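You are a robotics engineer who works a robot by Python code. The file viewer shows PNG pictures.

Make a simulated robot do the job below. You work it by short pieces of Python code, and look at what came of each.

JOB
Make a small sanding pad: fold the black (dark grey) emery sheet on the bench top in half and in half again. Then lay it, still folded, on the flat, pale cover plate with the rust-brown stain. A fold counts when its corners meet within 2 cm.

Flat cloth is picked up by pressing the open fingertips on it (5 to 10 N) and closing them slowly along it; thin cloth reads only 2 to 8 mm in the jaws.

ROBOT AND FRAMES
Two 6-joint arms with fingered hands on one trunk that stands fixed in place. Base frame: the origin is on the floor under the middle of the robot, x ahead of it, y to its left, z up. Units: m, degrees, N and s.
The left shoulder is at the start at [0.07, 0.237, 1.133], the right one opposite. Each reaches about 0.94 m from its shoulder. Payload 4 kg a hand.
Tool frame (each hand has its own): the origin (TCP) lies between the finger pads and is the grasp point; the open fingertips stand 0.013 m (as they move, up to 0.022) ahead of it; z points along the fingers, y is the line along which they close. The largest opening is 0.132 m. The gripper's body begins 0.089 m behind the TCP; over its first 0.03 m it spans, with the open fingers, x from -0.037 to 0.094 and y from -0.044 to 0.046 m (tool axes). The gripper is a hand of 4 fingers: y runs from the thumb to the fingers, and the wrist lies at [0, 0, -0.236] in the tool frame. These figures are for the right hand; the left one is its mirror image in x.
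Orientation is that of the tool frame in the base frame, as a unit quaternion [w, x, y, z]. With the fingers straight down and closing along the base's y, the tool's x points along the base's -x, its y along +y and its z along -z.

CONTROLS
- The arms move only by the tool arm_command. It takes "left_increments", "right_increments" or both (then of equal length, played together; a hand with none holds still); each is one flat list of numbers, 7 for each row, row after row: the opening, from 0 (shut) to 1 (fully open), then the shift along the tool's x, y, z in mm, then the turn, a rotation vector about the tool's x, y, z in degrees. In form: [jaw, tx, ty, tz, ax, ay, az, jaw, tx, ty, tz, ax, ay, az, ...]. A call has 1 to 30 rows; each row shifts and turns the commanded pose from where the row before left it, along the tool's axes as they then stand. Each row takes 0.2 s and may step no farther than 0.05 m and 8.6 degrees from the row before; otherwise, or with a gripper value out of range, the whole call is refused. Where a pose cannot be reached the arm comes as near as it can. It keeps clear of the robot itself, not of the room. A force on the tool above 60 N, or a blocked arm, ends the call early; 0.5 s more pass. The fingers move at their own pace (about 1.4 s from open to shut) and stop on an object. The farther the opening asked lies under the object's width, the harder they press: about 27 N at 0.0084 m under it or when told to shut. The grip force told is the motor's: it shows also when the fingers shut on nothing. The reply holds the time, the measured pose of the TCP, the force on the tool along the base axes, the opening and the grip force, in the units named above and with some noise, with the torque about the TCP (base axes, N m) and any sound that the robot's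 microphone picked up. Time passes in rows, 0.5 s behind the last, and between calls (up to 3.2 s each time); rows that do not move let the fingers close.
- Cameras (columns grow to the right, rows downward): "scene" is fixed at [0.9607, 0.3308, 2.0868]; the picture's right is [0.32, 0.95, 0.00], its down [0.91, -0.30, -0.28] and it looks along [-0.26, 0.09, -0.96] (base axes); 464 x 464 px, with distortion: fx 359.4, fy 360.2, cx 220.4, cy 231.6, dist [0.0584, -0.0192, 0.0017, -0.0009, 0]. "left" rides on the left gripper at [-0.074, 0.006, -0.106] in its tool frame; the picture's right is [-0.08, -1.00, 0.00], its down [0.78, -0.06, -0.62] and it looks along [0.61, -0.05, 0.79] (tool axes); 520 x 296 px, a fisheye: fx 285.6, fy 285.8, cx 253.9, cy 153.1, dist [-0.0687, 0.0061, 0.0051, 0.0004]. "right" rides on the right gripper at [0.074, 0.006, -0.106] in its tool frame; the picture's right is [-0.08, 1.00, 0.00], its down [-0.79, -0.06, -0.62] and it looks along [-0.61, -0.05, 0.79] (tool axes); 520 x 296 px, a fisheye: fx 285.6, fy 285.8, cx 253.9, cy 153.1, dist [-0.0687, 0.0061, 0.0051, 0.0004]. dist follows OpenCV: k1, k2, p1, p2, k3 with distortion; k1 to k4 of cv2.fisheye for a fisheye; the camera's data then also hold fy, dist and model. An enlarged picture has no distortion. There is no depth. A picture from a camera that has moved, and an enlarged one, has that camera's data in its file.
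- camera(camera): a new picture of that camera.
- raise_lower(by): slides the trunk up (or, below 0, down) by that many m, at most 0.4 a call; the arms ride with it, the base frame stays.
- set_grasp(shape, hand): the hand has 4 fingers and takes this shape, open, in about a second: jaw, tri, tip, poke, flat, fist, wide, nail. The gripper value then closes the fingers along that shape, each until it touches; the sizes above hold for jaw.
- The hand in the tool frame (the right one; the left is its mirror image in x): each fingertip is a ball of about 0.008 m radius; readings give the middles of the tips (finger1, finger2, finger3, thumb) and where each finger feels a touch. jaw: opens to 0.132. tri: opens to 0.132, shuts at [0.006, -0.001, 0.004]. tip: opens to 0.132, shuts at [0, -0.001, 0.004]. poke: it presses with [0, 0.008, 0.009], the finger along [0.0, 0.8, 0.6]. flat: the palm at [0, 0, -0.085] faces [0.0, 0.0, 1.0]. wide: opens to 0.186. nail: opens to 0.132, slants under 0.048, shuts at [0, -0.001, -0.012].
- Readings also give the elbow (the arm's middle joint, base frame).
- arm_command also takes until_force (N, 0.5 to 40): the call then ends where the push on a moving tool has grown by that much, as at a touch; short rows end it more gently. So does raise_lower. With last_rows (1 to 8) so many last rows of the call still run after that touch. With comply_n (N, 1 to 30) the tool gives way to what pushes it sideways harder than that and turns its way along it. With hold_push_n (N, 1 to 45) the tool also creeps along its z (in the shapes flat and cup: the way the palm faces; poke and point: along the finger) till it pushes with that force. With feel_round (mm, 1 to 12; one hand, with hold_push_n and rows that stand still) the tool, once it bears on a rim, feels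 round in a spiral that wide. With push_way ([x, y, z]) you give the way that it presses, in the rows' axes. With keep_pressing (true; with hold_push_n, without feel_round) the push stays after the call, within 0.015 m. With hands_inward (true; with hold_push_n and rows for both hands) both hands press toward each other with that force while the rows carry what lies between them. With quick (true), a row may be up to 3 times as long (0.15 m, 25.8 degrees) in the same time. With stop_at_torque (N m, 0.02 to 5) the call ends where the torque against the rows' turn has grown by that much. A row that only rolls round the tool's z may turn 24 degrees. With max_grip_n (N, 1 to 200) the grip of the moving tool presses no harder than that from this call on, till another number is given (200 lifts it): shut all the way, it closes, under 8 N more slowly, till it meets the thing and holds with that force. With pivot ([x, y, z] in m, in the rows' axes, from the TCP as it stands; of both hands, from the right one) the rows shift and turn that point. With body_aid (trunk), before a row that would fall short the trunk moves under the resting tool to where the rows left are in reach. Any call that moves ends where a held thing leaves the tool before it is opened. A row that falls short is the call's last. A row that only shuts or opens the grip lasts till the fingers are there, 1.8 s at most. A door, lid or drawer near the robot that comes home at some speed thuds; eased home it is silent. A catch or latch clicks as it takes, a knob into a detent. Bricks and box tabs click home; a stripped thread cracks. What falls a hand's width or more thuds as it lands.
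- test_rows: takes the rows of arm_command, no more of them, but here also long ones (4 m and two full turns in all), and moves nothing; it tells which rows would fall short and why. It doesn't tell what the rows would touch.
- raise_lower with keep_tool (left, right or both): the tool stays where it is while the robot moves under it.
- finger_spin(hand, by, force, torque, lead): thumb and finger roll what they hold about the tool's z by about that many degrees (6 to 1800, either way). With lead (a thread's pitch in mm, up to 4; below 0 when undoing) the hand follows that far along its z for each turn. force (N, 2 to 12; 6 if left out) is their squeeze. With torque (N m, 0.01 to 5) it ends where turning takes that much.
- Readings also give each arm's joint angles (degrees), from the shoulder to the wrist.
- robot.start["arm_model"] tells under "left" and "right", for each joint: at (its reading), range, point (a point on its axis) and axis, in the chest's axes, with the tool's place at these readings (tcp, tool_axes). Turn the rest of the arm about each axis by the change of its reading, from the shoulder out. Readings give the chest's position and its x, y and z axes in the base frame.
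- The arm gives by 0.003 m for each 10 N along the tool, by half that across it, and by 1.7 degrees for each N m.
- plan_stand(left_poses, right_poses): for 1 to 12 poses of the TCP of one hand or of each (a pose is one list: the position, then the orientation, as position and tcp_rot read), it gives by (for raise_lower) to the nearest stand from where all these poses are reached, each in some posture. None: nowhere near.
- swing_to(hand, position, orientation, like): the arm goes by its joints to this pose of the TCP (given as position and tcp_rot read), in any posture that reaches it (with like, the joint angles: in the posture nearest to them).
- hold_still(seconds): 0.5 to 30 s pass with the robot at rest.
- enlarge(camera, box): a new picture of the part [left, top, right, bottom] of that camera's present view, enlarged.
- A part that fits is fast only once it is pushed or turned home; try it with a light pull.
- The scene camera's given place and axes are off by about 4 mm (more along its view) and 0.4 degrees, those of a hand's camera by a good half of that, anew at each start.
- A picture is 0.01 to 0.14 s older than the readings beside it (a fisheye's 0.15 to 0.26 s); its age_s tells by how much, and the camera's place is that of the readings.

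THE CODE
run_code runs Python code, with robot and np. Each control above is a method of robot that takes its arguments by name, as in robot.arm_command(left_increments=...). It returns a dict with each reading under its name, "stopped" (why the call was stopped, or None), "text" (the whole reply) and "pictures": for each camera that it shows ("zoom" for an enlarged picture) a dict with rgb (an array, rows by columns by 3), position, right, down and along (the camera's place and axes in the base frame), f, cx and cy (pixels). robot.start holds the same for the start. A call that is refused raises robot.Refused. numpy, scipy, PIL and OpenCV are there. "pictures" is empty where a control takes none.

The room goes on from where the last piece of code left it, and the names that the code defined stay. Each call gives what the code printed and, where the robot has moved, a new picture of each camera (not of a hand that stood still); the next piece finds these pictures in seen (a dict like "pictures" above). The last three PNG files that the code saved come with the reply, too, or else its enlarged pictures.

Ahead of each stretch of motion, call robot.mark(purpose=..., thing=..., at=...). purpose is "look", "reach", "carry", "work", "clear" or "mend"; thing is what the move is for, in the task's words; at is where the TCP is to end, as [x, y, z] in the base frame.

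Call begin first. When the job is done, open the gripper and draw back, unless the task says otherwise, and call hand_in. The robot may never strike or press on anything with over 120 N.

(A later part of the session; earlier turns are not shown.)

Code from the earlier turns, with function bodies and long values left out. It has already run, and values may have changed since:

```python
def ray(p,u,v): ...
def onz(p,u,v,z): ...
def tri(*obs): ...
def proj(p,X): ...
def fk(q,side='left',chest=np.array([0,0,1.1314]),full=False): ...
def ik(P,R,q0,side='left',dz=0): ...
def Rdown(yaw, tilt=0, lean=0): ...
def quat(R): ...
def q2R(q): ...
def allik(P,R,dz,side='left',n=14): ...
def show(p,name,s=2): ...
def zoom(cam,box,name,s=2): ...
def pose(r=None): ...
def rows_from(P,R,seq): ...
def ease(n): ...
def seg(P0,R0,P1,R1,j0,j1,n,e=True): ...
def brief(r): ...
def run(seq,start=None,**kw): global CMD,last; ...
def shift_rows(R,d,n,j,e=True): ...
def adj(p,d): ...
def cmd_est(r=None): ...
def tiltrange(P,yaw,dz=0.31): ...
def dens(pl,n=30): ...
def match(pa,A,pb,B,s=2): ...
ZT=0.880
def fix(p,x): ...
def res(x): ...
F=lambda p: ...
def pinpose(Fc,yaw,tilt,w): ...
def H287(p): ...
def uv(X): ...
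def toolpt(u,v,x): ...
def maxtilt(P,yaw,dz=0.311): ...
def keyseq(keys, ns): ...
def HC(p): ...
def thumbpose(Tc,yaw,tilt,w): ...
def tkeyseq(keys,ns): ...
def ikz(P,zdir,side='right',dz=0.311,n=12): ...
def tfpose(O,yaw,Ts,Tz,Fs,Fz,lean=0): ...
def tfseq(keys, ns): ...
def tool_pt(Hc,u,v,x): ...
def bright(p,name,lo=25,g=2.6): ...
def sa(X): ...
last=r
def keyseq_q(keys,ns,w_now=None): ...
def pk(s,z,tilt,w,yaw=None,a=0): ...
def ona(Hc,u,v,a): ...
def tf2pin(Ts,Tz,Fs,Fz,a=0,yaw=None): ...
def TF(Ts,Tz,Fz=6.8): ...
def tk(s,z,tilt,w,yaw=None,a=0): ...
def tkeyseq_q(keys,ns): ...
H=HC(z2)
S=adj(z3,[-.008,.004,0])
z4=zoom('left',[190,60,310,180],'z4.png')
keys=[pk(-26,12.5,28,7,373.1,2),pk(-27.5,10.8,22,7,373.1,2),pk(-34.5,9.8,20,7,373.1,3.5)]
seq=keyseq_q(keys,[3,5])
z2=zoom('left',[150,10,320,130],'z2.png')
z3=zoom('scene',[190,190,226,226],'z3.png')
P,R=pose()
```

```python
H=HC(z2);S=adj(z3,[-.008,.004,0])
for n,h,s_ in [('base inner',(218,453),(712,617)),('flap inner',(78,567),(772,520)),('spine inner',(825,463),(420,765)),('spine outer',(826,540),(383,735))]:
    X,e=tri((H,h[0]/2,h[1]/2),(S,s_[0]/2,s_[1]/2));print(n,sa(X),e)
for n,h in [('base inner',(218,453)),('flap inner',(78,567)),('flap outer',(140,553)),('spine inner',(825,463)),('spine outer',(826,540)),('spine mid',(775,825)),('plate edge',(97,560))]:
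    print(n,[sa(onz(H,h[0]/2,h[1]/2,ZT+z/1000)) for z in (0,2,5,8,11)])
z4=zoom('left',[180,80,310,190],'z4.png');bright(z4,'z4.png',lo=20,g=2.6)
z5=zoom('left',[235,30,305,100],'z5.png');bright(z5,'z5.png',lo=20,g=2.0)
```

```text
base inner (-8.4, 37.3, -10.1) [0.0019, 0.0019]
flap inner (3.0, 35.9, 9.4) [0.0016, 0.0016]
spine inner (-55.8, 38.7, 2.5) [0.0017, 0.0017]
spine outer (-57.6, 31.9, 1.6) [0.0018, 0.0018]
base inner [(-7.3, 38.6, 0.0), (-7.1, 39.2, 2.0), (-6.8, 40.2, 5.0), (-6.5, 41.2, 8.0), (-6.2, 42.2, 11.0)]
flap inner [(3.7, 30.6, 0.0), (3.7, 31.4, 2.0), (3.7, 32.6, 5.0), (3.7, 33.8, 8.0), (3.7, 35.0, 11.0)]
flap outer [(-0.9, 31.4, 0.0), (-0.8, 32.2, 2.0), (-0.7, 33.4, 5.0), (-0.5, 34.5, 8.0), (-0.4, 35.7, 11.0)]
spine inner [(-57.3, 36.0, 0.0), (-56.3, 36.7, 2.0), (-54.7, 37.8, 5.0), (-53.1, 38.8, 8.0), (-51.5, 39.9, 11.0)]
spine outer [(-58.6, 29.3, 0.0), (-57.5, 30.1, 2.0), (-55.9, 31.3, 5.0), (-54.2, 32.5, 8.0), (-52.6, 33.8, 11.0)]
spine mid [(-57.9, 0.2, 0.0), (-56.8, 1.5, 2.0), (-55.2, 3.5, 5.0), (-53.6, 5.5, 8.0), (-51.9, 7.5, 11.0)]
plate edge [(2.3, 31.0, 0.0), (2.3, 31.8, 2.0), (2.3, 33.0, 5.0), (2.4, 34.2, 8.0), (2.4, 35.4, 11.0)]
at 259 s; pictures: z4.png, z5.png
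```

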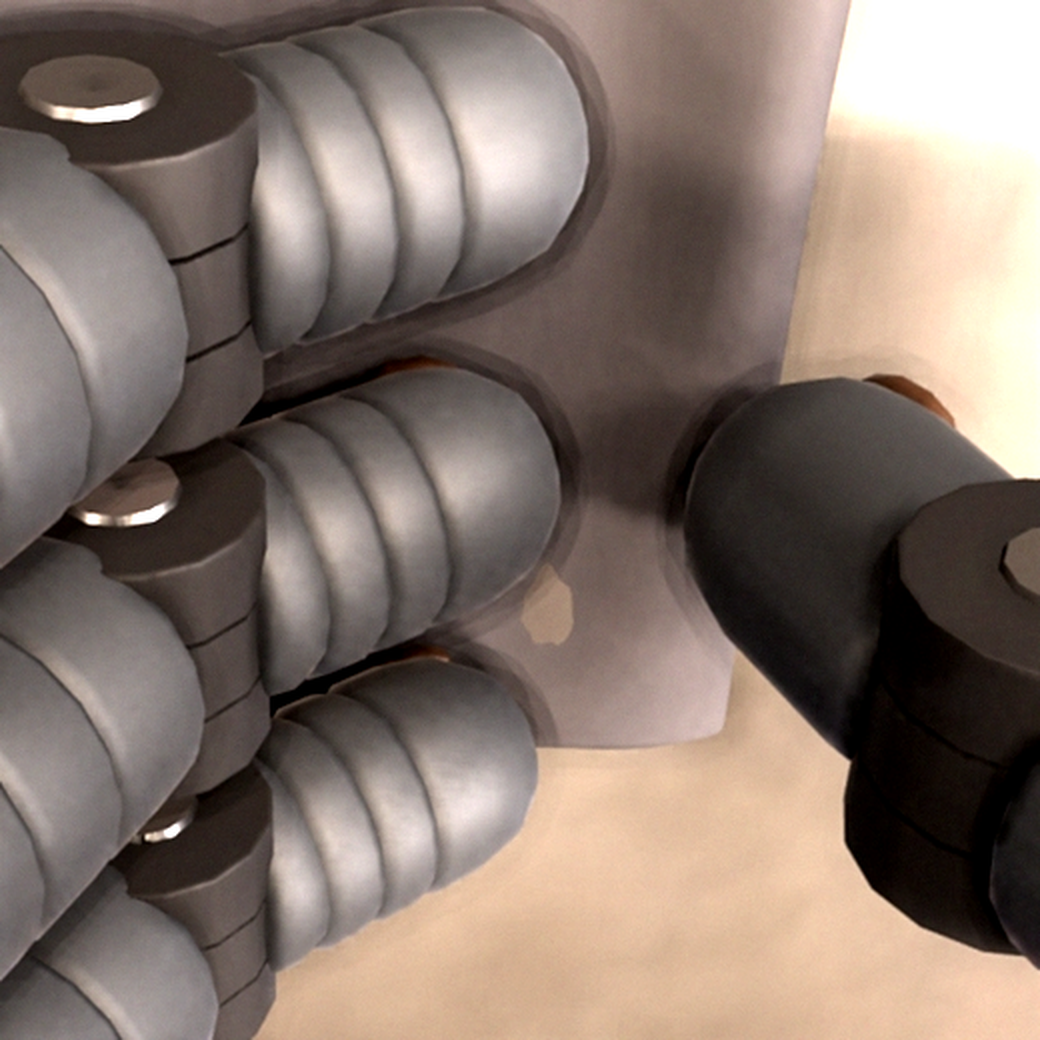

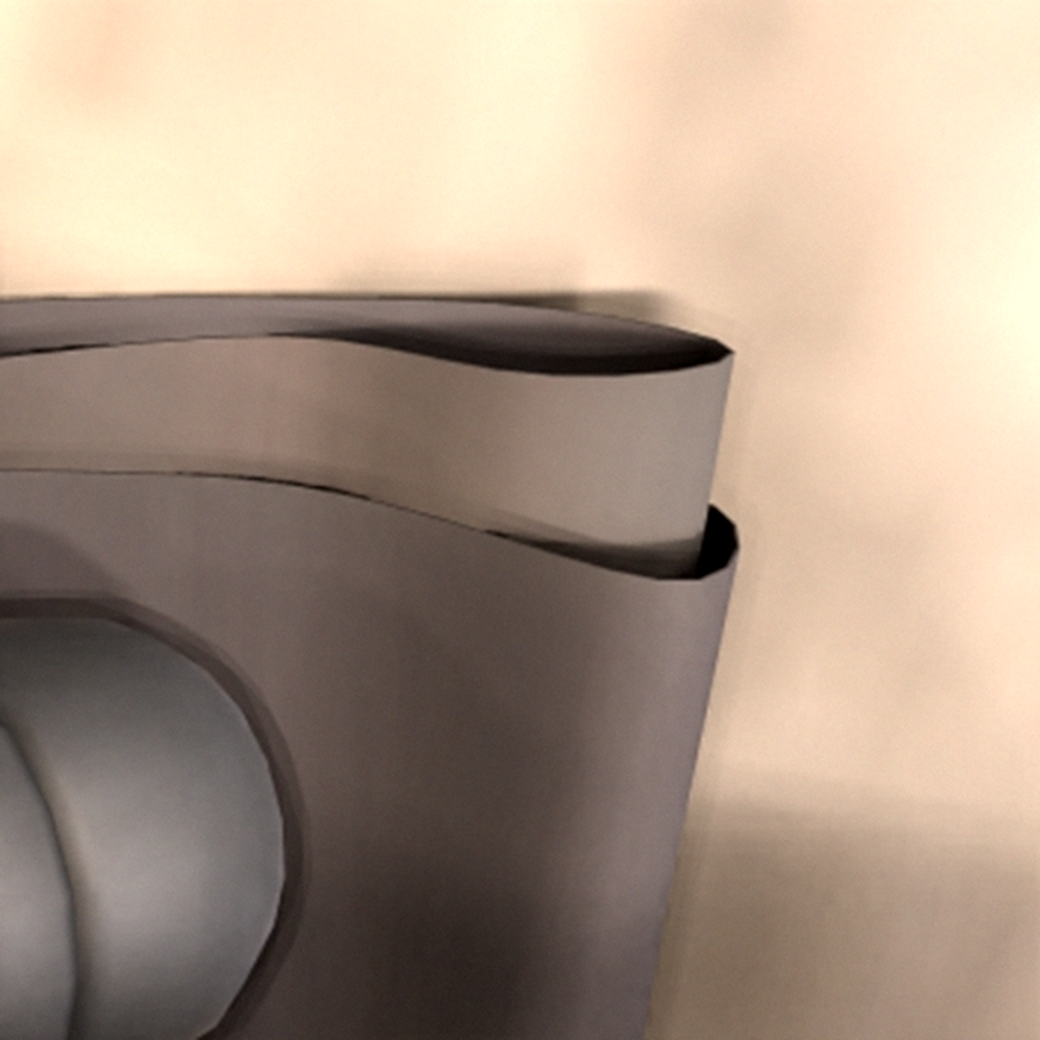

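```python
keys=[pk(-34.5,9.8,20,7,373.1,3.5),pk(-34,9.8,17,3.8,373.1,3.2),pk(-35,9.6,4,3.8,373.1,3),pk(-36,4.5,-4.2,3.8,373.1,3),pk(-36,4.5,-4.2,3.8,373.1,3)]
seq=keyseq_q(keys,[2,3,4,2])
print([round(s[2]*132,1) for s in seq])
robot.mark(purpose='work',thing='emery sheet',at=[float(x) for x in seq[-1][0]])
r=run(seq,start=CMD)
z2=zoom('left',[150,10,320,150],'z2.png');bright(z2,'z2.png',lo=20,g=2.2)
z3=zoom('scene',[190,190,226,226],'z3.png');bright(z3,'z3.png',lo=20,g=2.0)
P,R=pose()
for t in last['left_fingertips']: print(sa(P+R@np.array(t)))
```

```text
[np.float64(3.8), np.float64(3.8), np.float64(3.8), np.float64(3.8), np.float64(3.8), np.float64(3.8), np.float64(3.8), np.float64(3.8), np.float64(3.8), np.float64(3.8), np.float64(3.8)]
t 261.4 stop None P [0.5238, 0.4125, 0.8948] q [-0.004, -0.115, 0.993, 0.036] F [-0.1, -2.2, 16.0] open 0.0039 grip 0.0
  tips [[-0.0229, 0.01, 0.0058], [0.0006, 0.0106, 0.0046], [0.0229, 0.0098, 0.0045], [0.0006, -0.0099, 0.0028]] joints [15.0, 20.8, 0.0, 79.4, 16.1, -95.9, 99.0]
  | left_mean force: [-0.25, -1.88, 15.34]
  | left joints allow a turn about the tool's z of: [270.0, -70.0]
(-36.4, 24.1, 9.7)
(-35.9, 0.6, 11.0)
(-36.7, -21.7, 11.0)
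(-56.5, 0.6, 11.3)
at 261 s; pictures: scene, left, z2.png, z3.png
```

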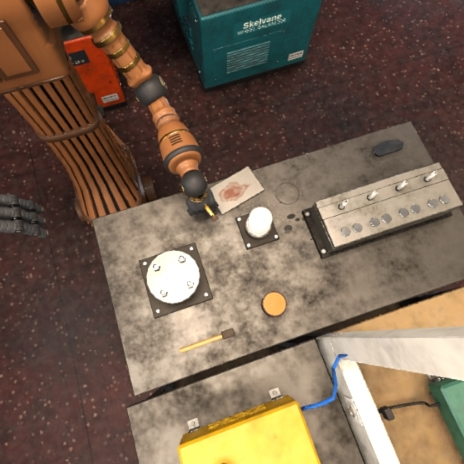

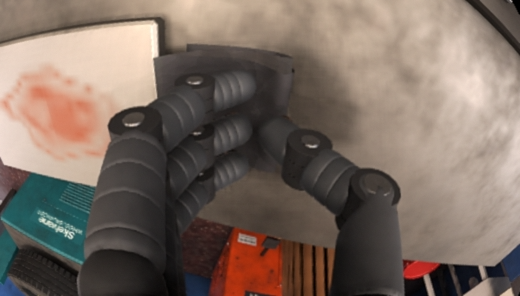

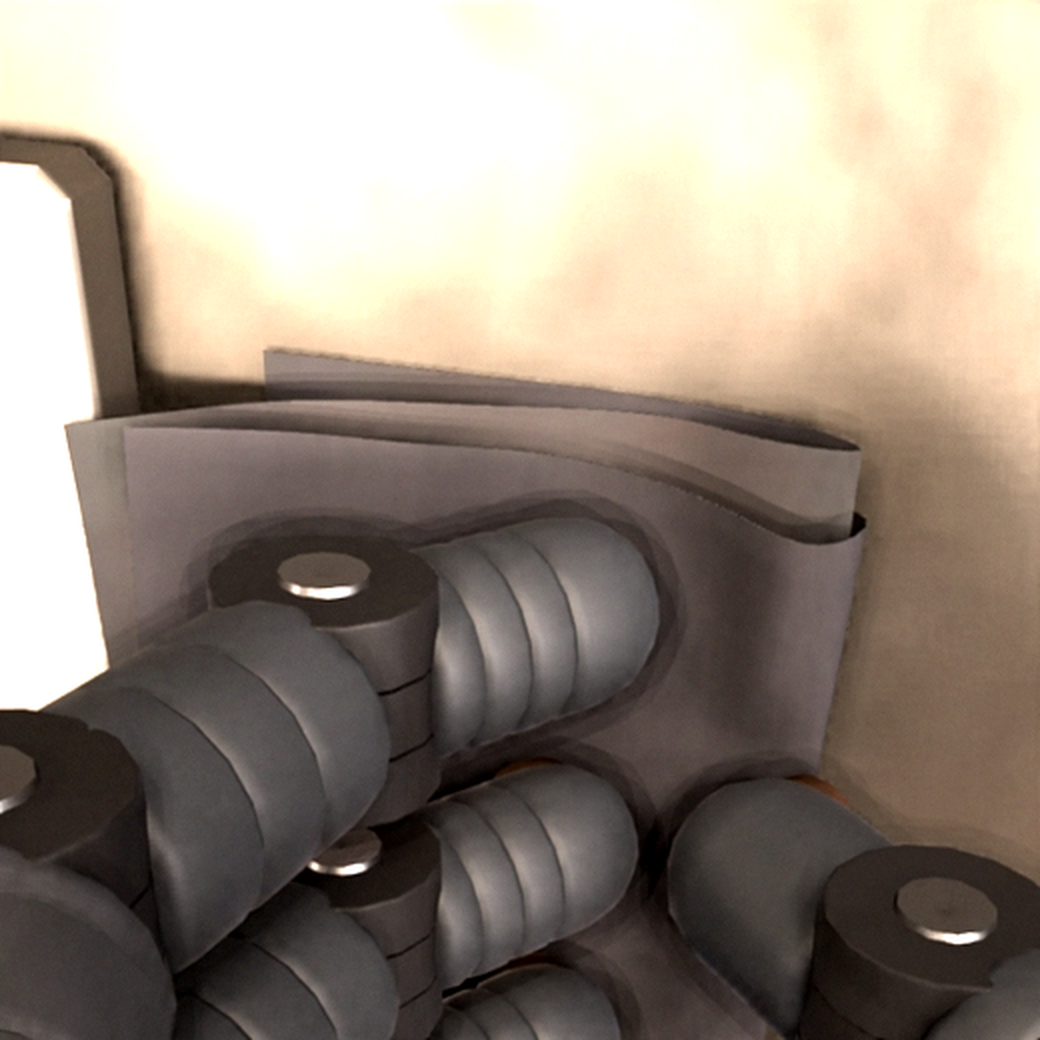

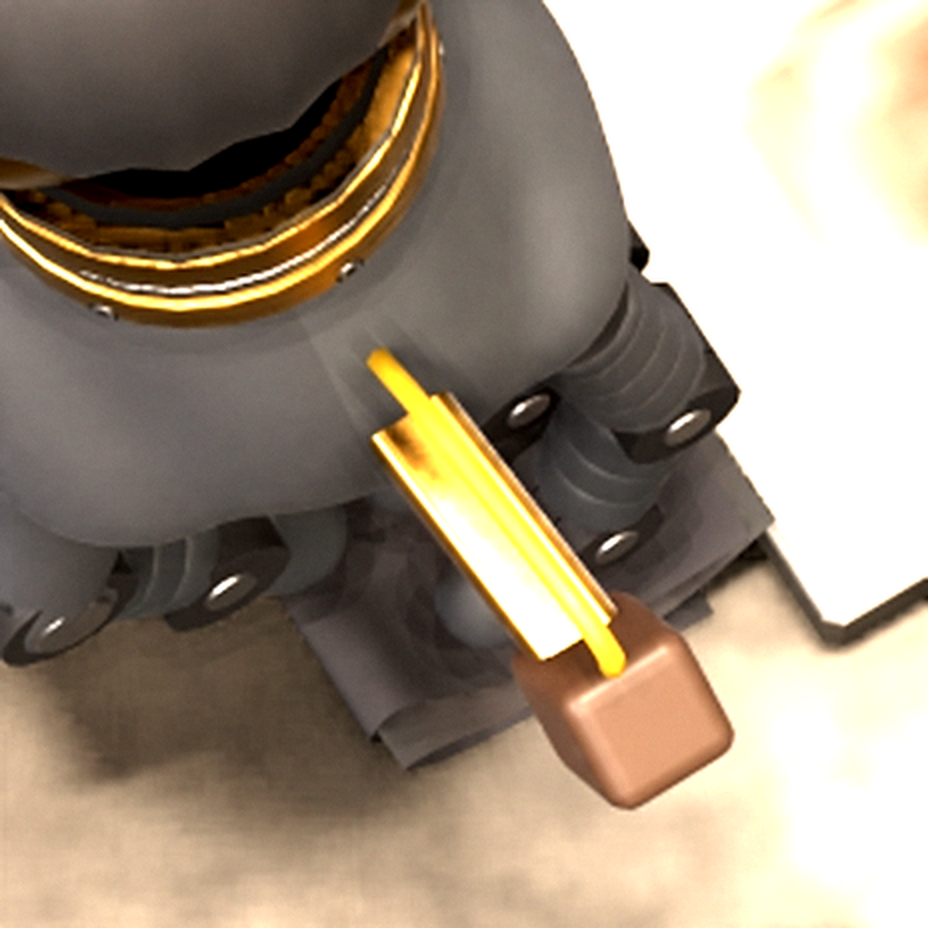

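```python
H=HC(z2);S=adj(z3,[-.008,.004,0])
for n,h,s_ in [('base inner',(265,350),(710,612)),('flap inner',(66,425),(773,520)),('spine inner',(860,450),(407,768)),('spine outer',(865,522),(372,737))]:
    X,e=tri((H,h[0]/2,h[1]/2),(S,s_[0]/2,s_[1]/2));print(n,sa(X),e)
for n,h in [('base inner',(265,350)),('flap inner',(66,425)),('flap outer',(126,428)),('spine inner',(860,450)),('spine outer',(865,522)),('spine mid',(820,775)),('plate edge bottom',(137,410)),('plate top edge',(92,410))]:
    print(n,[sa(onz(H,h[0]/2,h[1]/2,ZT+z/1000)) for z in (0,3,6,9,12)])
print('outer edge',[ona(H,u,v,31.5) for u,v in [(126,428),(250,428),(400,441),(560,452),(650,478),(740,518),(810,544),(850,540),(865,522)]])
print('inner edge',[ona(H,u,v,37) for u,v in [(66,425),(200,405),(330,400),(450,402),(600,409),(700,422),(780,441),(860,450)]])
z4=zoom('left',[200,70,320,190],'z4.png');bright(z4,'z4.png',lo=15,g=3)
```

```text
base inner (-15.6, 48.8, 30.4) [0.0016, 0.0016]
flap inner (-1.3, 41.9, 28.1) [0.0013, 0.0013]
spine inner (-55.7, 33.9, -10.0) [0.0021, 0.0021]
spine outer (-57.4, 28.0, -8.6) [0.0021, 0.0021]
base inner [(-6.4, 38.0, 0.0), (-7.3, 38.9, 3.0), (-8.2, 39.8, 6.0), (-9.1, 40.7, 9.0), (-10.0, 41.6, 12.0)]
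flap inner [(10.9, 30.3, 0.0), (9.6, 31.4, 3.0), (8.3, 32.5, 6.0), (6.9, 33.6, 9.0), (5.6, 34.7, 12.0)]
flap outer [(5.8, 30.5, 0.0), (4.6, 31.6, 3.0), (3.4, 32.7, 6.0), (2.2, 33.8, 9.0), (1.0, 34.9, 12.0)]
spine inner [(-54.6, 35.0, 0.0), (-54.3, 35.9, 3.0), (-54.1, 36.9, 6.0), (-53.8, 37.9, 9.0), (-53.5, 38.9, 12.0)]
spine outer [(-56.0, 29.1, 0.0), (-55.7, 30.2, 3.0), (-55.4, 31.4, 6.0), (-55.1, 32.5, 9.0), (-54.7, 33.6, 12.0)]
spine mid [(-56.0, 4.7, 0.0), (-55.7, 6.5, 3.0), (-55.3, 8.2, 6.0), (-55.0, 9.9, 9.0), (-54.7, 11.6, 12.0)]
plate edge bottom [(4.7, 32.1, 0.0), (3.5, 33.2, 3.0), (2.4, 34.2, 6.0), (1.2, 35.3, 9.0), (0.0, 36.3, 12.0)]
plate top edge [(8.5, 31.7, 0.0), (7.2, 32.8, 3.0), (6.0, 33.9, 6.0), (4.7, 34.9, 9.0), (3.4, 36.0, 12.0)]
outer edge [(4.8, 31.5, 2.7), (-4.5, 31.5, -0.3), (-16.9, 31.5, -0.9), (-30.1, 31.5, -2.2), (-38.0, 31.5, 1.6), (-45.5, 31.5, 8.3), (-50.9, 31.5, 12.1), (-54.0, 31.5, 10.4), (-55.3, 31.5, 6.4)]
inner edge [(2.8, 37.0, 18.4), (-4.6, 37.0, 11.5), (-13.3, 37.0, 7.4), (-22.1, 37.0, 5.0), (-33.6, 37.0, 2.9), (-41.6, 37.0, 3.5), (-47.9, 37.0, 6.1), (-54.0, 37.0, 6.2)]
at 261 s; pictures: z4.png
```

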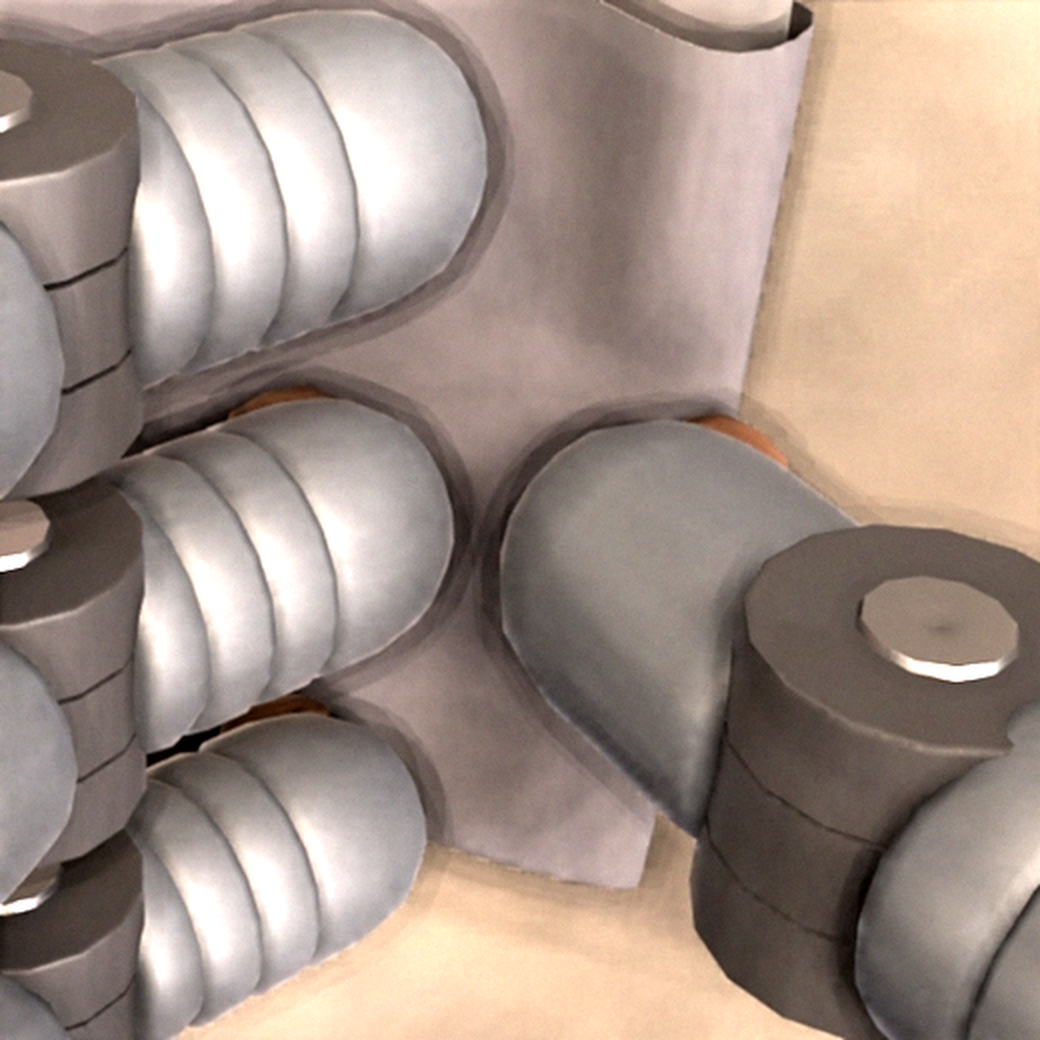

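```python
keys=[pk(-36,4.5,-4.2,3.8,373.1,3),pk(-35.5,14,-4.2,3.8,373.1,2.5),pk(-36,32,-2,3.8,373.1,2.5)]
seq=keyseq_q(keys,[2,3])
robot.mark(purpose='work',thing='emery sheet',at=[float(x) for x in seq[-1][0]])
r=run(seq,start=CMD)
z2=zoom('left',[150,30,320,200],'z2.png');bright(z2,'z2.png',lo=20,g=2.2)
z3=zoom('scene',[190,190,226,226],'z3.png');bright(z3,'z3.png',lo=20,g=2.0)
P,R=pose()
for t in last['left_fingertips']: print(sa(P+R@np.array(t)))
```

```text
t 262.7 stop None P [0.5225, 0.4142, 0.9132] q [-0.005, -0.113, 0.993, 0.017] F [-0.4, 0.3, -0.3] open 0.0034 grip 0.0
  tips [[-0.0233, 0.0103, 0.0046], [0.0002, 0.0096, 0.0048], [0.0229, 0.0098, 0.0045], [0.0005, -0.0124, 0.0042]] joints [14.6, 23.2, 0.0, 82.8, 20.7, -98.6, 100.0]
  | left joints allow a turn about the tool's z of: [270.0, -70.0]
(-34.4, 23.6, 28.8)
(-35.1, 0.1, 28.7)
(-34.9, -22.6, 29.2)
(-57.1, -0.2, 28.6)
at 263 s; pictures: scene, left, z2.png, z3.png
```

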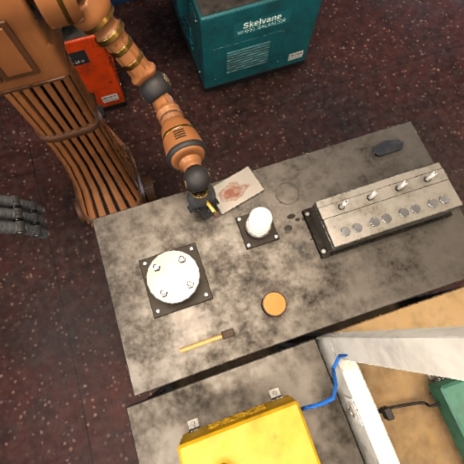

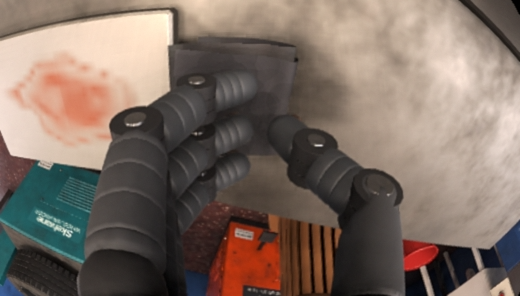

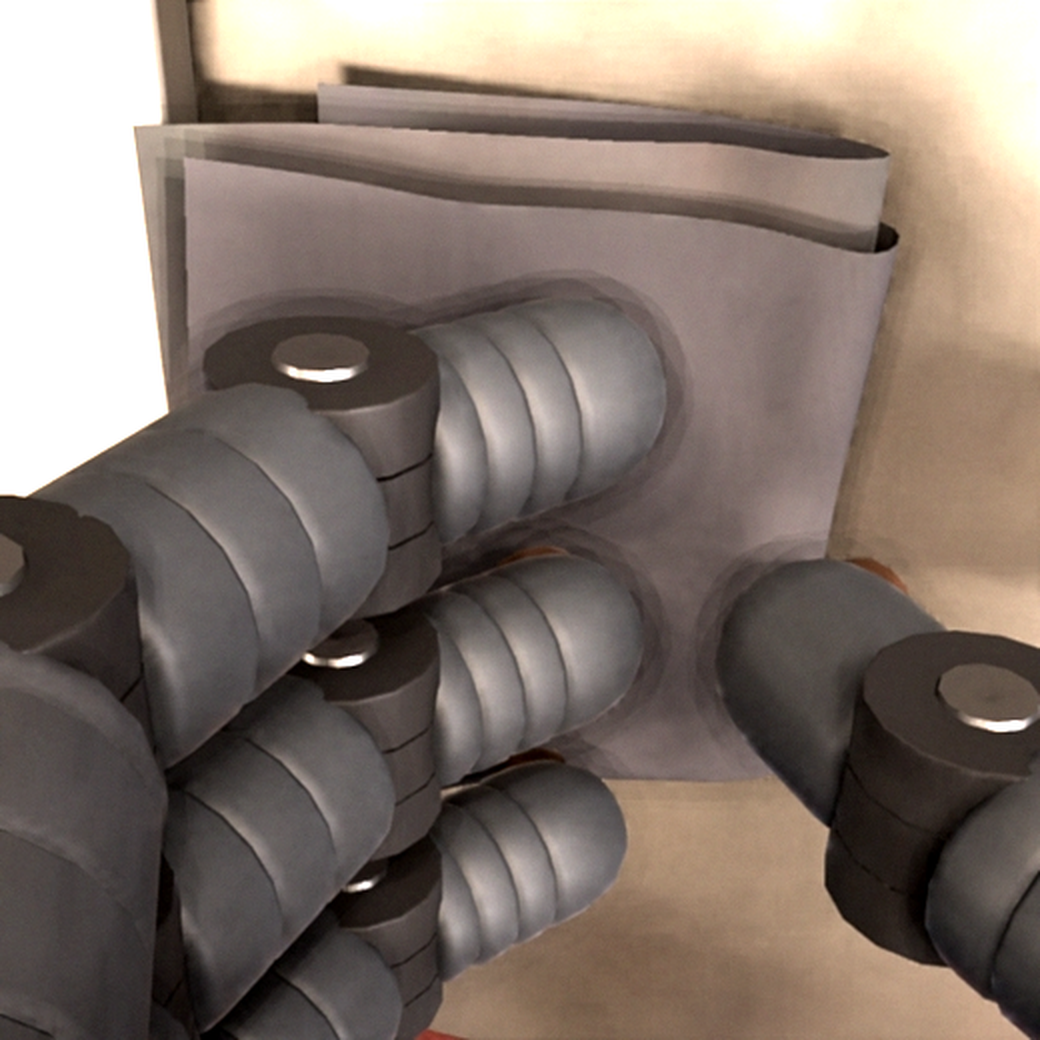

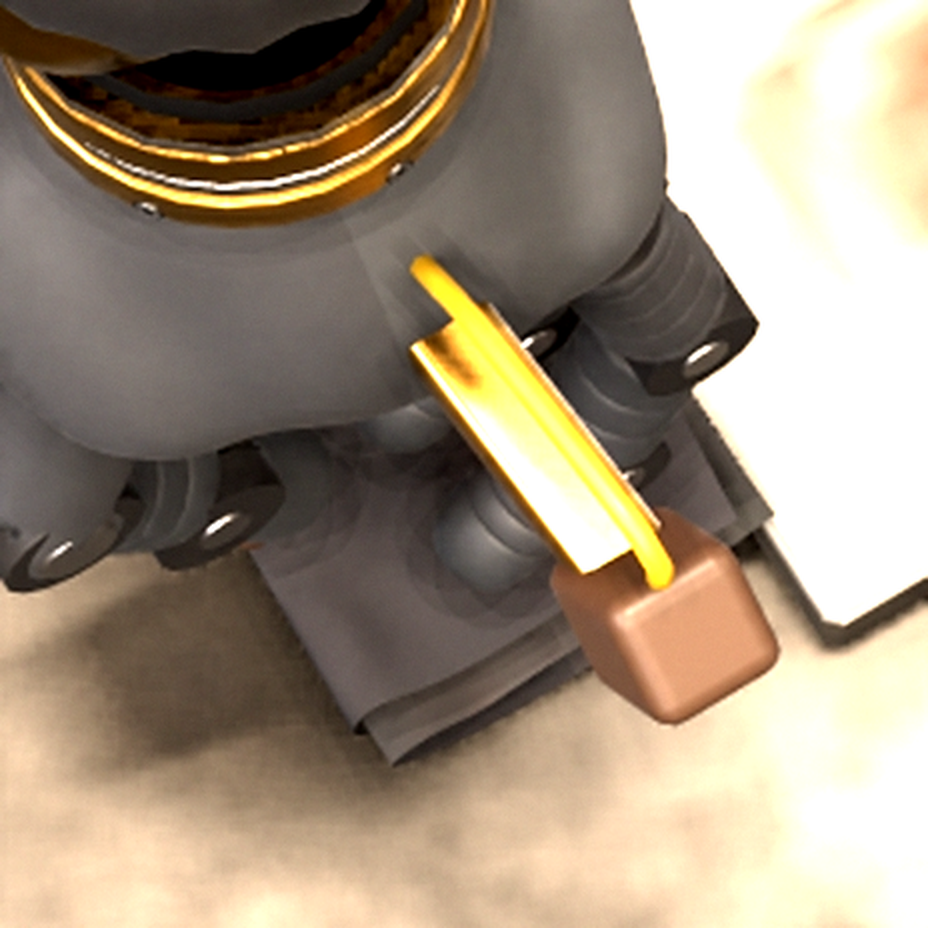

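```python
H=HC(z2);S=adj(z3,[-.008,.004,0])
for n,h,s_ in [('flap inner',(135,127),(773,515)),('flap outer',(185,160),(738,517)),('spine inner',(889,155),(394,766)),('spine outer',(898,238),(358,730))]:
    X,e=tri((H,h[0]/2,h[1]/2),(S,s_[0]/2,s_[1]/2));print(n,sa(X),e)
for n,h in [('base inner',(318,85)),('flap inner',(135,127)),('flap outer',(185,160)),('spine inner',(889,155)),('spine outer',(898,238)),('spine mid',(826,555)),('spine1 near fold',(770,778)),('spine1 b',(620,778)),('plate edge bottom',(198,110)),('plate top edge',(163,110))]:
    print(n,[sa(onz(H,h[0]/2,h[1]/2,ZT+z/1000)) for z in (0,3,6,9,12,16)])
print('outer edge',[ona(H,u,v,33.5) for u,v in [(185,160),(330,178),(460,200),(600,208),(730,220),(800,240),(870,252),(898,238)]])
print('inner edge',[ona(H,u,v,37) for u,v in [(135,127),(330,125),(500,135),(700,143),(830,157),(889,155)]])
z4=zoom('left',[155,25,235,85],'z4.png');bright(z4,'z4.png',lo=10,g=2.0)
```

```text
flap inner (-1.4, 42.2, 31.8) [0.0015, 0.0015]
flap outer (-7.7, 43.5, 42.4) [0.0012, 0.0012]
spine inner (-58.1, 34.3, -5.9) [0.0017, 0.0017]
spine outer (-59.9, 28.4, -1.8) [0.0018, 0.0018]
base inner [(-7.2, 35.7, 0.0), (-7.8, 36.5, 3.0), (-8.5, 37.3, 6.0), (-9.2, 38.2, 9.0), (-9.8, 39.0, 12.0), (-10.7, 40.1, 16.0)]
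flap inner [(9.3, 30.7, 0.0), (8.3, 31.7, 3.0), (7.3, 32.6, 6.0), (6.3, 33.5, 9.0), (5.3, 34.5, 12.0), (3.9, 35.7, 16.0)]
flap outer [(5.1, 28.2, 0.0), (4.2, 29.2, 3.0), (3.3, 30.2, 6.0), (2.4, 31.2, 9.0), (1.5, 32.2, 12.0), (0.2, 33.5, 16.0)]
spine inner [(-57.4, 34.2, 0.0), (-56.9, 35.1, 3.0), (-56.5, 35.9, 6.0), (-56.1, 36.8, 9.0), (-55.7, 37.7, 12.0), (-55.1, 38.8, 16.0)]
spine outer [(-59.5, 27.1, 0.0), (-59.0, 28.1, 3.0), (-58.5, 29.1, 6.0), (-58.1, 30.1, 9.0), (-57.6, 31.1, 12.0), (-57.0, 32.5, 16.0)]
spine mid [(-57.9, -6.4, 0.0), (-57.5, -4.7, 3.0), (-57.1, -2.9, 6.0), (-56.6, -1.2, 9.0), (-56.2, 0.5, 12.0), (-55.6, 2.8, 16.0)]
spine1 near fold [(-56.0, -36.6, 0.0), (-55.6, -34.3, 3.0), (-55.2, -31.9, 6.0), (-54.8, -29.5, 9.0), (-54.4, -27.1, 12.0), (-53.9, -24.0, 16.0)]
spine1 b [(-38.5, -38.5, 0.0), (-38.5, -36.1, 3.0), (-38.5, -33.7, 6.0), (-38.5, -31.2, 9.0), (-38.5, -28.8, 12.0), (-38.4, -25.6, 16.0)]
plate edge bottom [(3.5, 32.7, 0.0), (2.6, 33.6, 3.0), (1.7, 34.5, 6.0), (0.9, 35.4, 9.0), (-0.0, 36.3, 12.0), (-1.2, 37.4, 16.0)]
plate top edge [(6.6, 32.4, 0.0), (5.7, 33.3, 3.0), (4.7, 34.2, 6.0), (3.8, 35.1, 9.0), (2.8, 36.0, 12.0), (1.6, 37.2, 16.0)]
outer edge [(0.3, 33.5, 15.9), (-11.5, 33.5, 17.1), (-22.1, 33.5, 19.4), (-33.0, 33.5, 18.4), (-43.2, 33.5, 18.4), (-48.6, 33.5, 21.5), (-54.0, 33.5, 22.8), (-56.5, 33.5, 19.1)]
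inner edge [(2.6, 37.0, 20.1), (-11.3, 37.0, 15.3), (-24.5, 37.0, 13.8), (-40.5, 37.0, 11.1), (-51.0, 37.0, 11.7), (-56.0, 37.0, 9.7)]
at 263 s; pictures: z4.png
```

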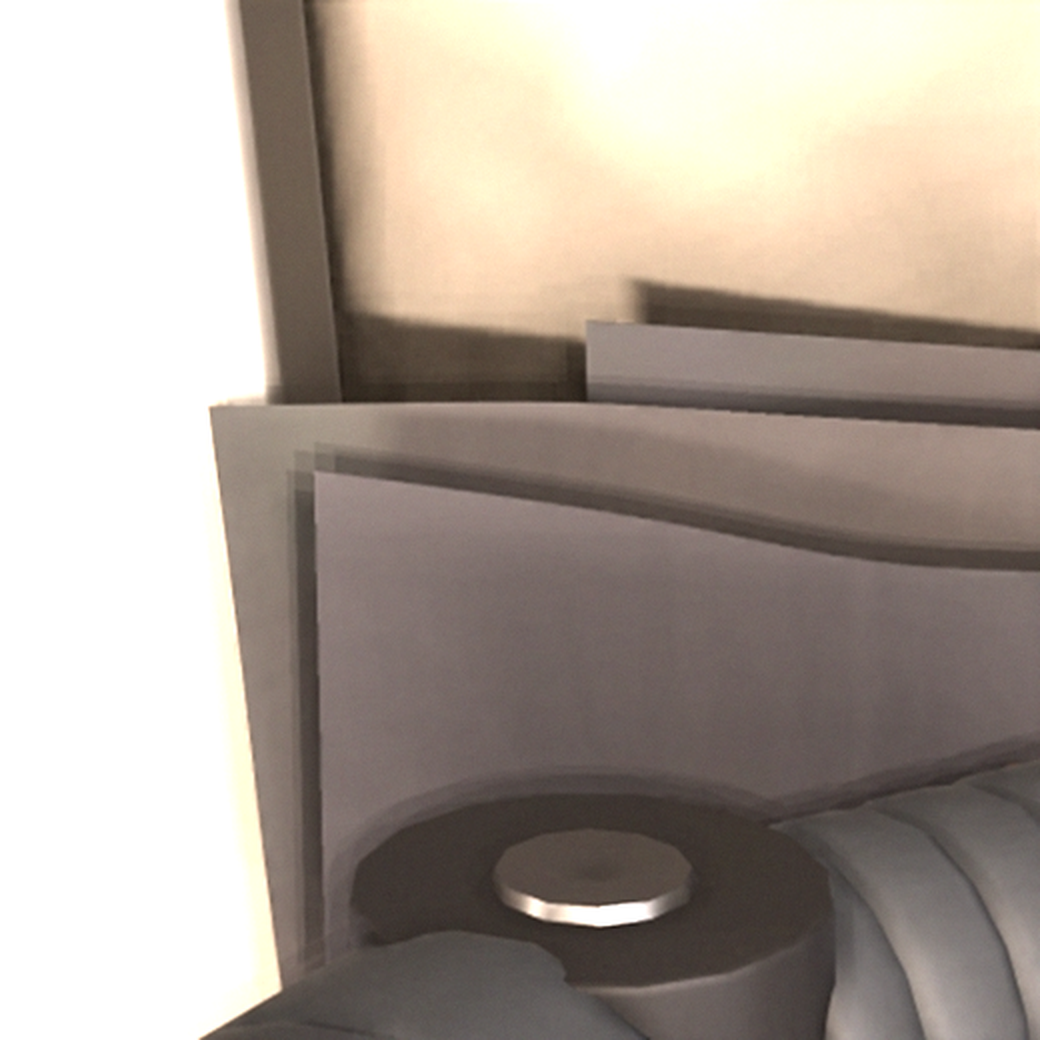

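```python
Hprev=H
keys=[pk(-36,32,-2,3.8,373.1,2.5),pk(-45,34,4,3.8,373.1,3.5),pk(-52.5,25,10,3.8,373.1,4.5)]
seq=keyseq_q(keys,[2,2])
robot.mark(purpose='work',thing='emery sheet',at=[float(x) for x in pinpose(pk(-52.5,11,10,3.8,373.1,4.5)[:3],373.1,10,0.0038)[0]])
r=run(seq,start=CMD)
z2=zoom('left',[130,20,300,190],'z2.png');bright(z2,'z2.png',lo=20,g=2.2)
z3=zoom('scene',[190,190,226,226],'z3.png');bright(z3,'z3.png',lo=20,g=2.0)
P,R=pose()
for t in last['left_fingertips']: print(sa(P+R@np.array(t)))
```

```text
t 264.0 stop None P [0.5285, 0.399, 0.91] q [0.005, -0.113, 0.99, -0.086] F [-0.4, 0.6, -0.2] open 0.0034 grip 0.1
  tips [[-0.0233, 0.0103, 0.0046], [0.0002, 0.0096, 0.0048], [0.0229, 0.0098, 0.0045], [0.0005, -0.0124, 0.0042]] joints [14.5, 26.6, 0.0, 79.4, 35.6, -94.1, 99.1]
  | left joints allow a turn about the tool's z of: [270.0, -70.0]
(-51.7, 26.0, 23.5)
(-52.4, 2.5, 23.6)
(-52.1, -20.2, 24.1)
(-73.9, 2.2, 28.0)
at 264 s; pictures: scene, left, z2.png, z3.png
```

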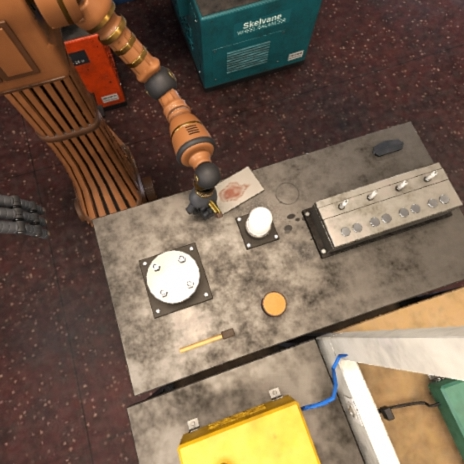

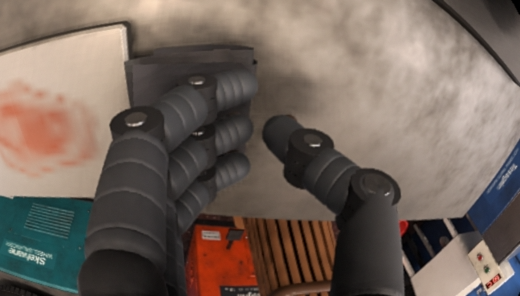

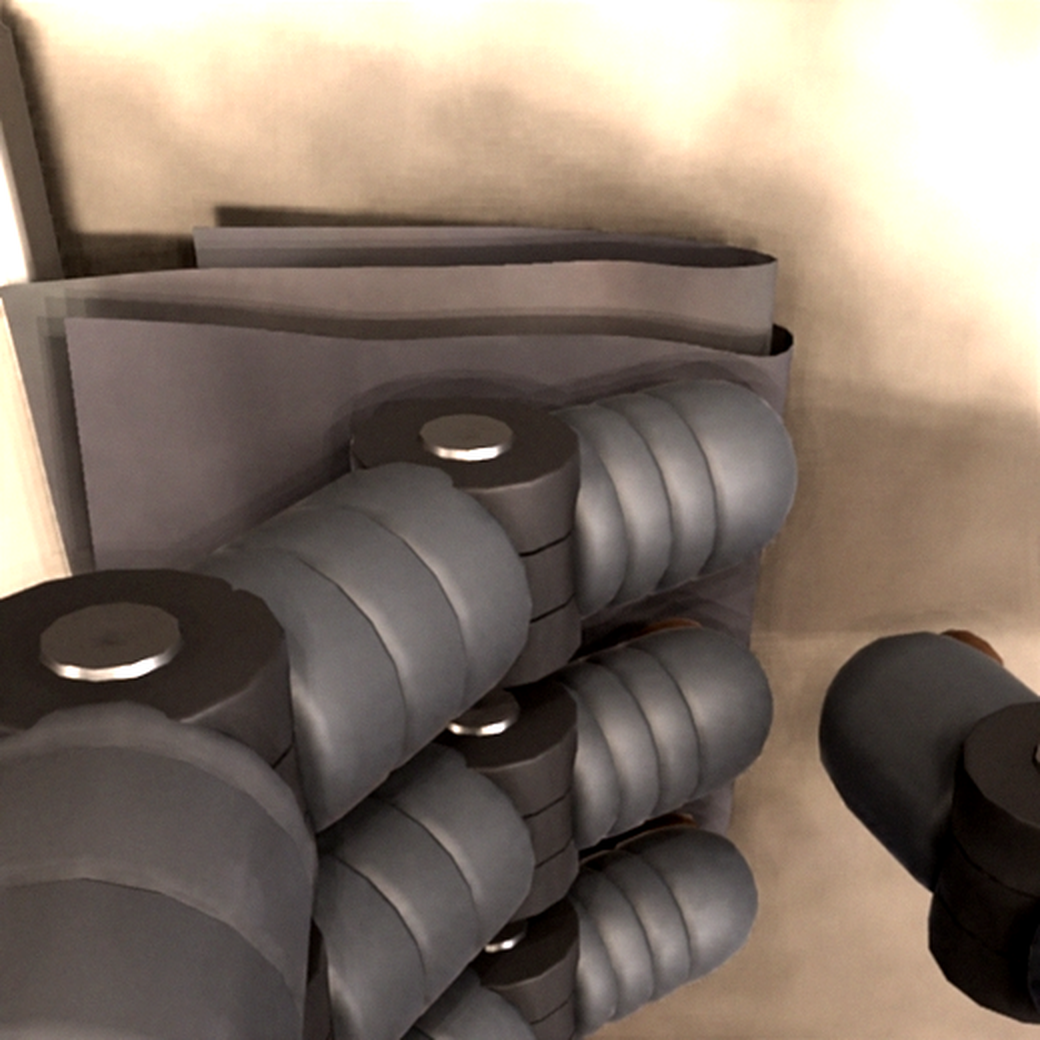

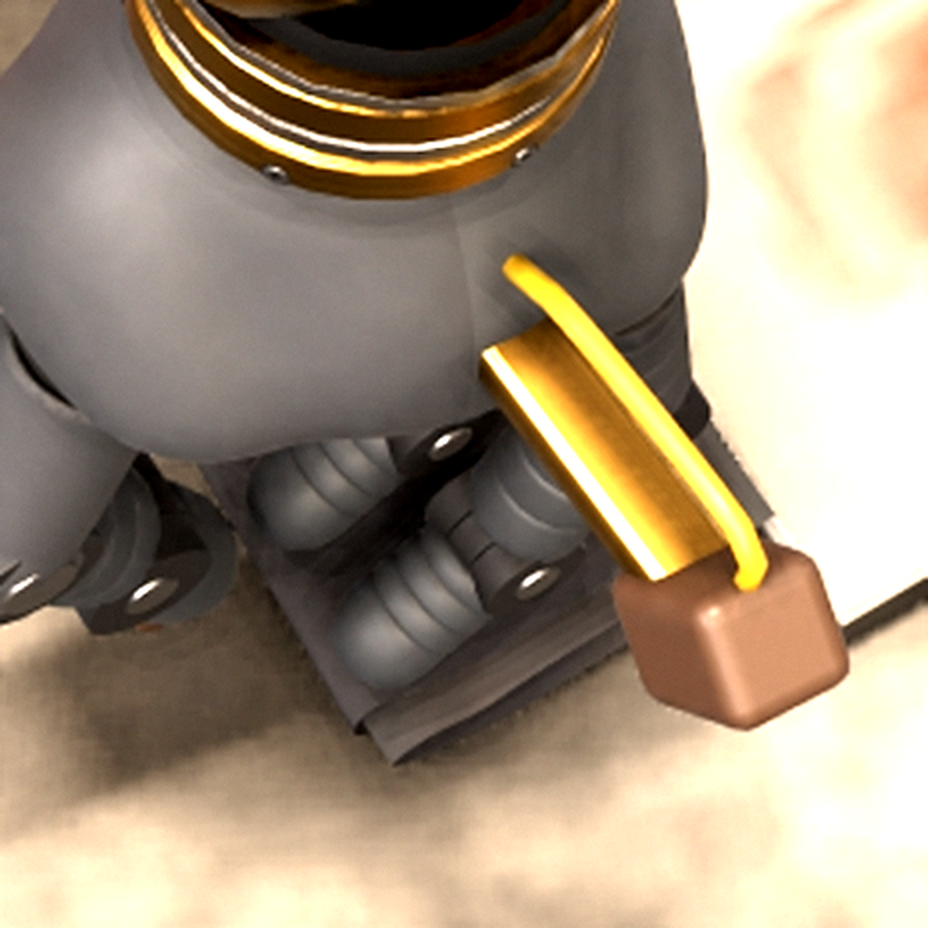

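```python
H=HC(z2)
pts={'base inner':((318,85),(193,227)),'flap inner':((135,127),(-4,287)),'flap outer':((185,160),(65,318)),'spine inner':((889,155),(777,260)),'spine outer':((898,238),(794,341)),'base inner shadow':((342,65),(217,207))}
for n,(p,q) in pts.items():
    X,e=tri((Hprev,p[0]/2,p[1]/2),(H,q[0]/2,q[1]/2));print(n,sa(X),e)
print('spine',[sa(onz(H,u/2,v/2,ZT+0.004)) for u,v in [(794,341),(757,560),(750,640),(733,790),(728,830)]])
print(H['position'],Hprev['position'])
S0=adj(seen['scene'],[-.008,.004,0])
for u,v in [(205,86),(305,57),(190,45),(319,0),(180,0),(100,108),(126,101)]:
    print((u,v),[onz(S0,u,v,z).round(2).tolist() for z in (0,0.5,0.9)])
```

```text
base inner (-17.0, 48.3, 40.5) [0.0016, 0.0016]
flap inner (-5.2, 44.3, 39.4) [0.0017, 0.0017]
flap outer (-10.8, 45.5, 48.0) [0.0018, 0.0018]
spine inner (-54.3, 42.7, 25.8) [0.0012, 0.0012]
spine outer (-56.1, 36.8, 25.5) [0.0012, 0.0012]
base inner shadow (-18.6, 49.7, 41.2) [0.0015, 0.0015]
spine [(-61.3, 29.8, 4.0), (-59.5, 7.9, 4.0), (-59.5, -1.2, 4.0), (-58.9, -20.5, 4.0), (-58.6, -26.1, 4.0)]
[0.5955 0.4427 1.0118] [0.5931 0.438  1.0203]
(205, 86) [[-0.63, 0.75, 0.0], [-0.25, 0.65, 0.5], [0.05, 0.57, 0.9]]
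(305, 57) [[-0.63, 1.48, 0.0], [-0.25, 1.21, 0.5], [0.05, 0.99, 0.9]]
(190, 45) [[-0.98, 0.76, 0.0], [-0.52, 0.66, 0.5], [-0.15, 0.57, 0.9]]
(319, 0) [[-1.05, 1.76, 0.0], [-0.57, 1.42, 0.5], [-0.19, 1.15, 0.9]]
(180, 0) [[-1.38, 0.8, 0.0], [-0.82, 0.69, 0.5], [-0.37, 0.6, 0.9]]
(100, 108) [[-0.68, 0.04, 0.0], [-0.29, 0.11, 0.5], [0.02, 0.17, 0.9]]
(126, 101) [[-0.68, 0.22, 0.0], [-0.29, 0.25, 0.5], [0.02, 0.27, 0.9]]
at 264 s; pictures: none, as the robot has not moved
```

```python
keys=[pk(-52.5,25,10,3.8,373.1,4.5),pk(-57.3,19,10,3.8,373.1,4.5),pk(-57.5,4,10,3.8,373.1,4.5),pk(-57.5,4,10,3.8,373.1,4.5)]
seq=keyseq_q(keys,[2,4,2])
robot.mark(purpose='work',thing='emery sheet',at=[float(x) for x in seq[-1][0]])
r=run(seq,start=CMD)
z2=zoom('left',[105,0,295,190],'z2.png');bright(z2,'z2.png',lo=20,g=2.2)
z3=zoom('scene',[190,190,226,226],'z3.png');bright(z3,'z3.png',lo=20,g=2.0)
P,R=pose()
for t in last['left_fingertips']: print(sa(P+R@np.array(t)))
```

```text
t 266.0 stop None P [0.5301, 0.395, 0.8945] q [0.006, -0.114, 0.99, -0.084] F [-1.0, -0.9, 14.0] open 0.0033 grip 0.1
  tips [[-0.0227, 0.0079, 0.004], [0.0001, 0.0083, 0.0046], [0.0228, 0.0083, 0.0053], [0.0005, -0.0124, 0.0042]] joints [14.6, 25.3, 0.0, 77.2, 34.1, -92.1, 98.1]
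  | left_mean force: [-0.74, 0.46, 11.86]
  | left joints allow a turn about the tool's z of: [270.0, -70.0]
(-58.1, 26.1, 9.1)
(-57.9, 3.3, 8.6)
(-58.0, -19.5, 8.0)
(-78.2, 2.9, 12.4)
at 266 s; pictures: scene, left, z2.png, z3.png
```

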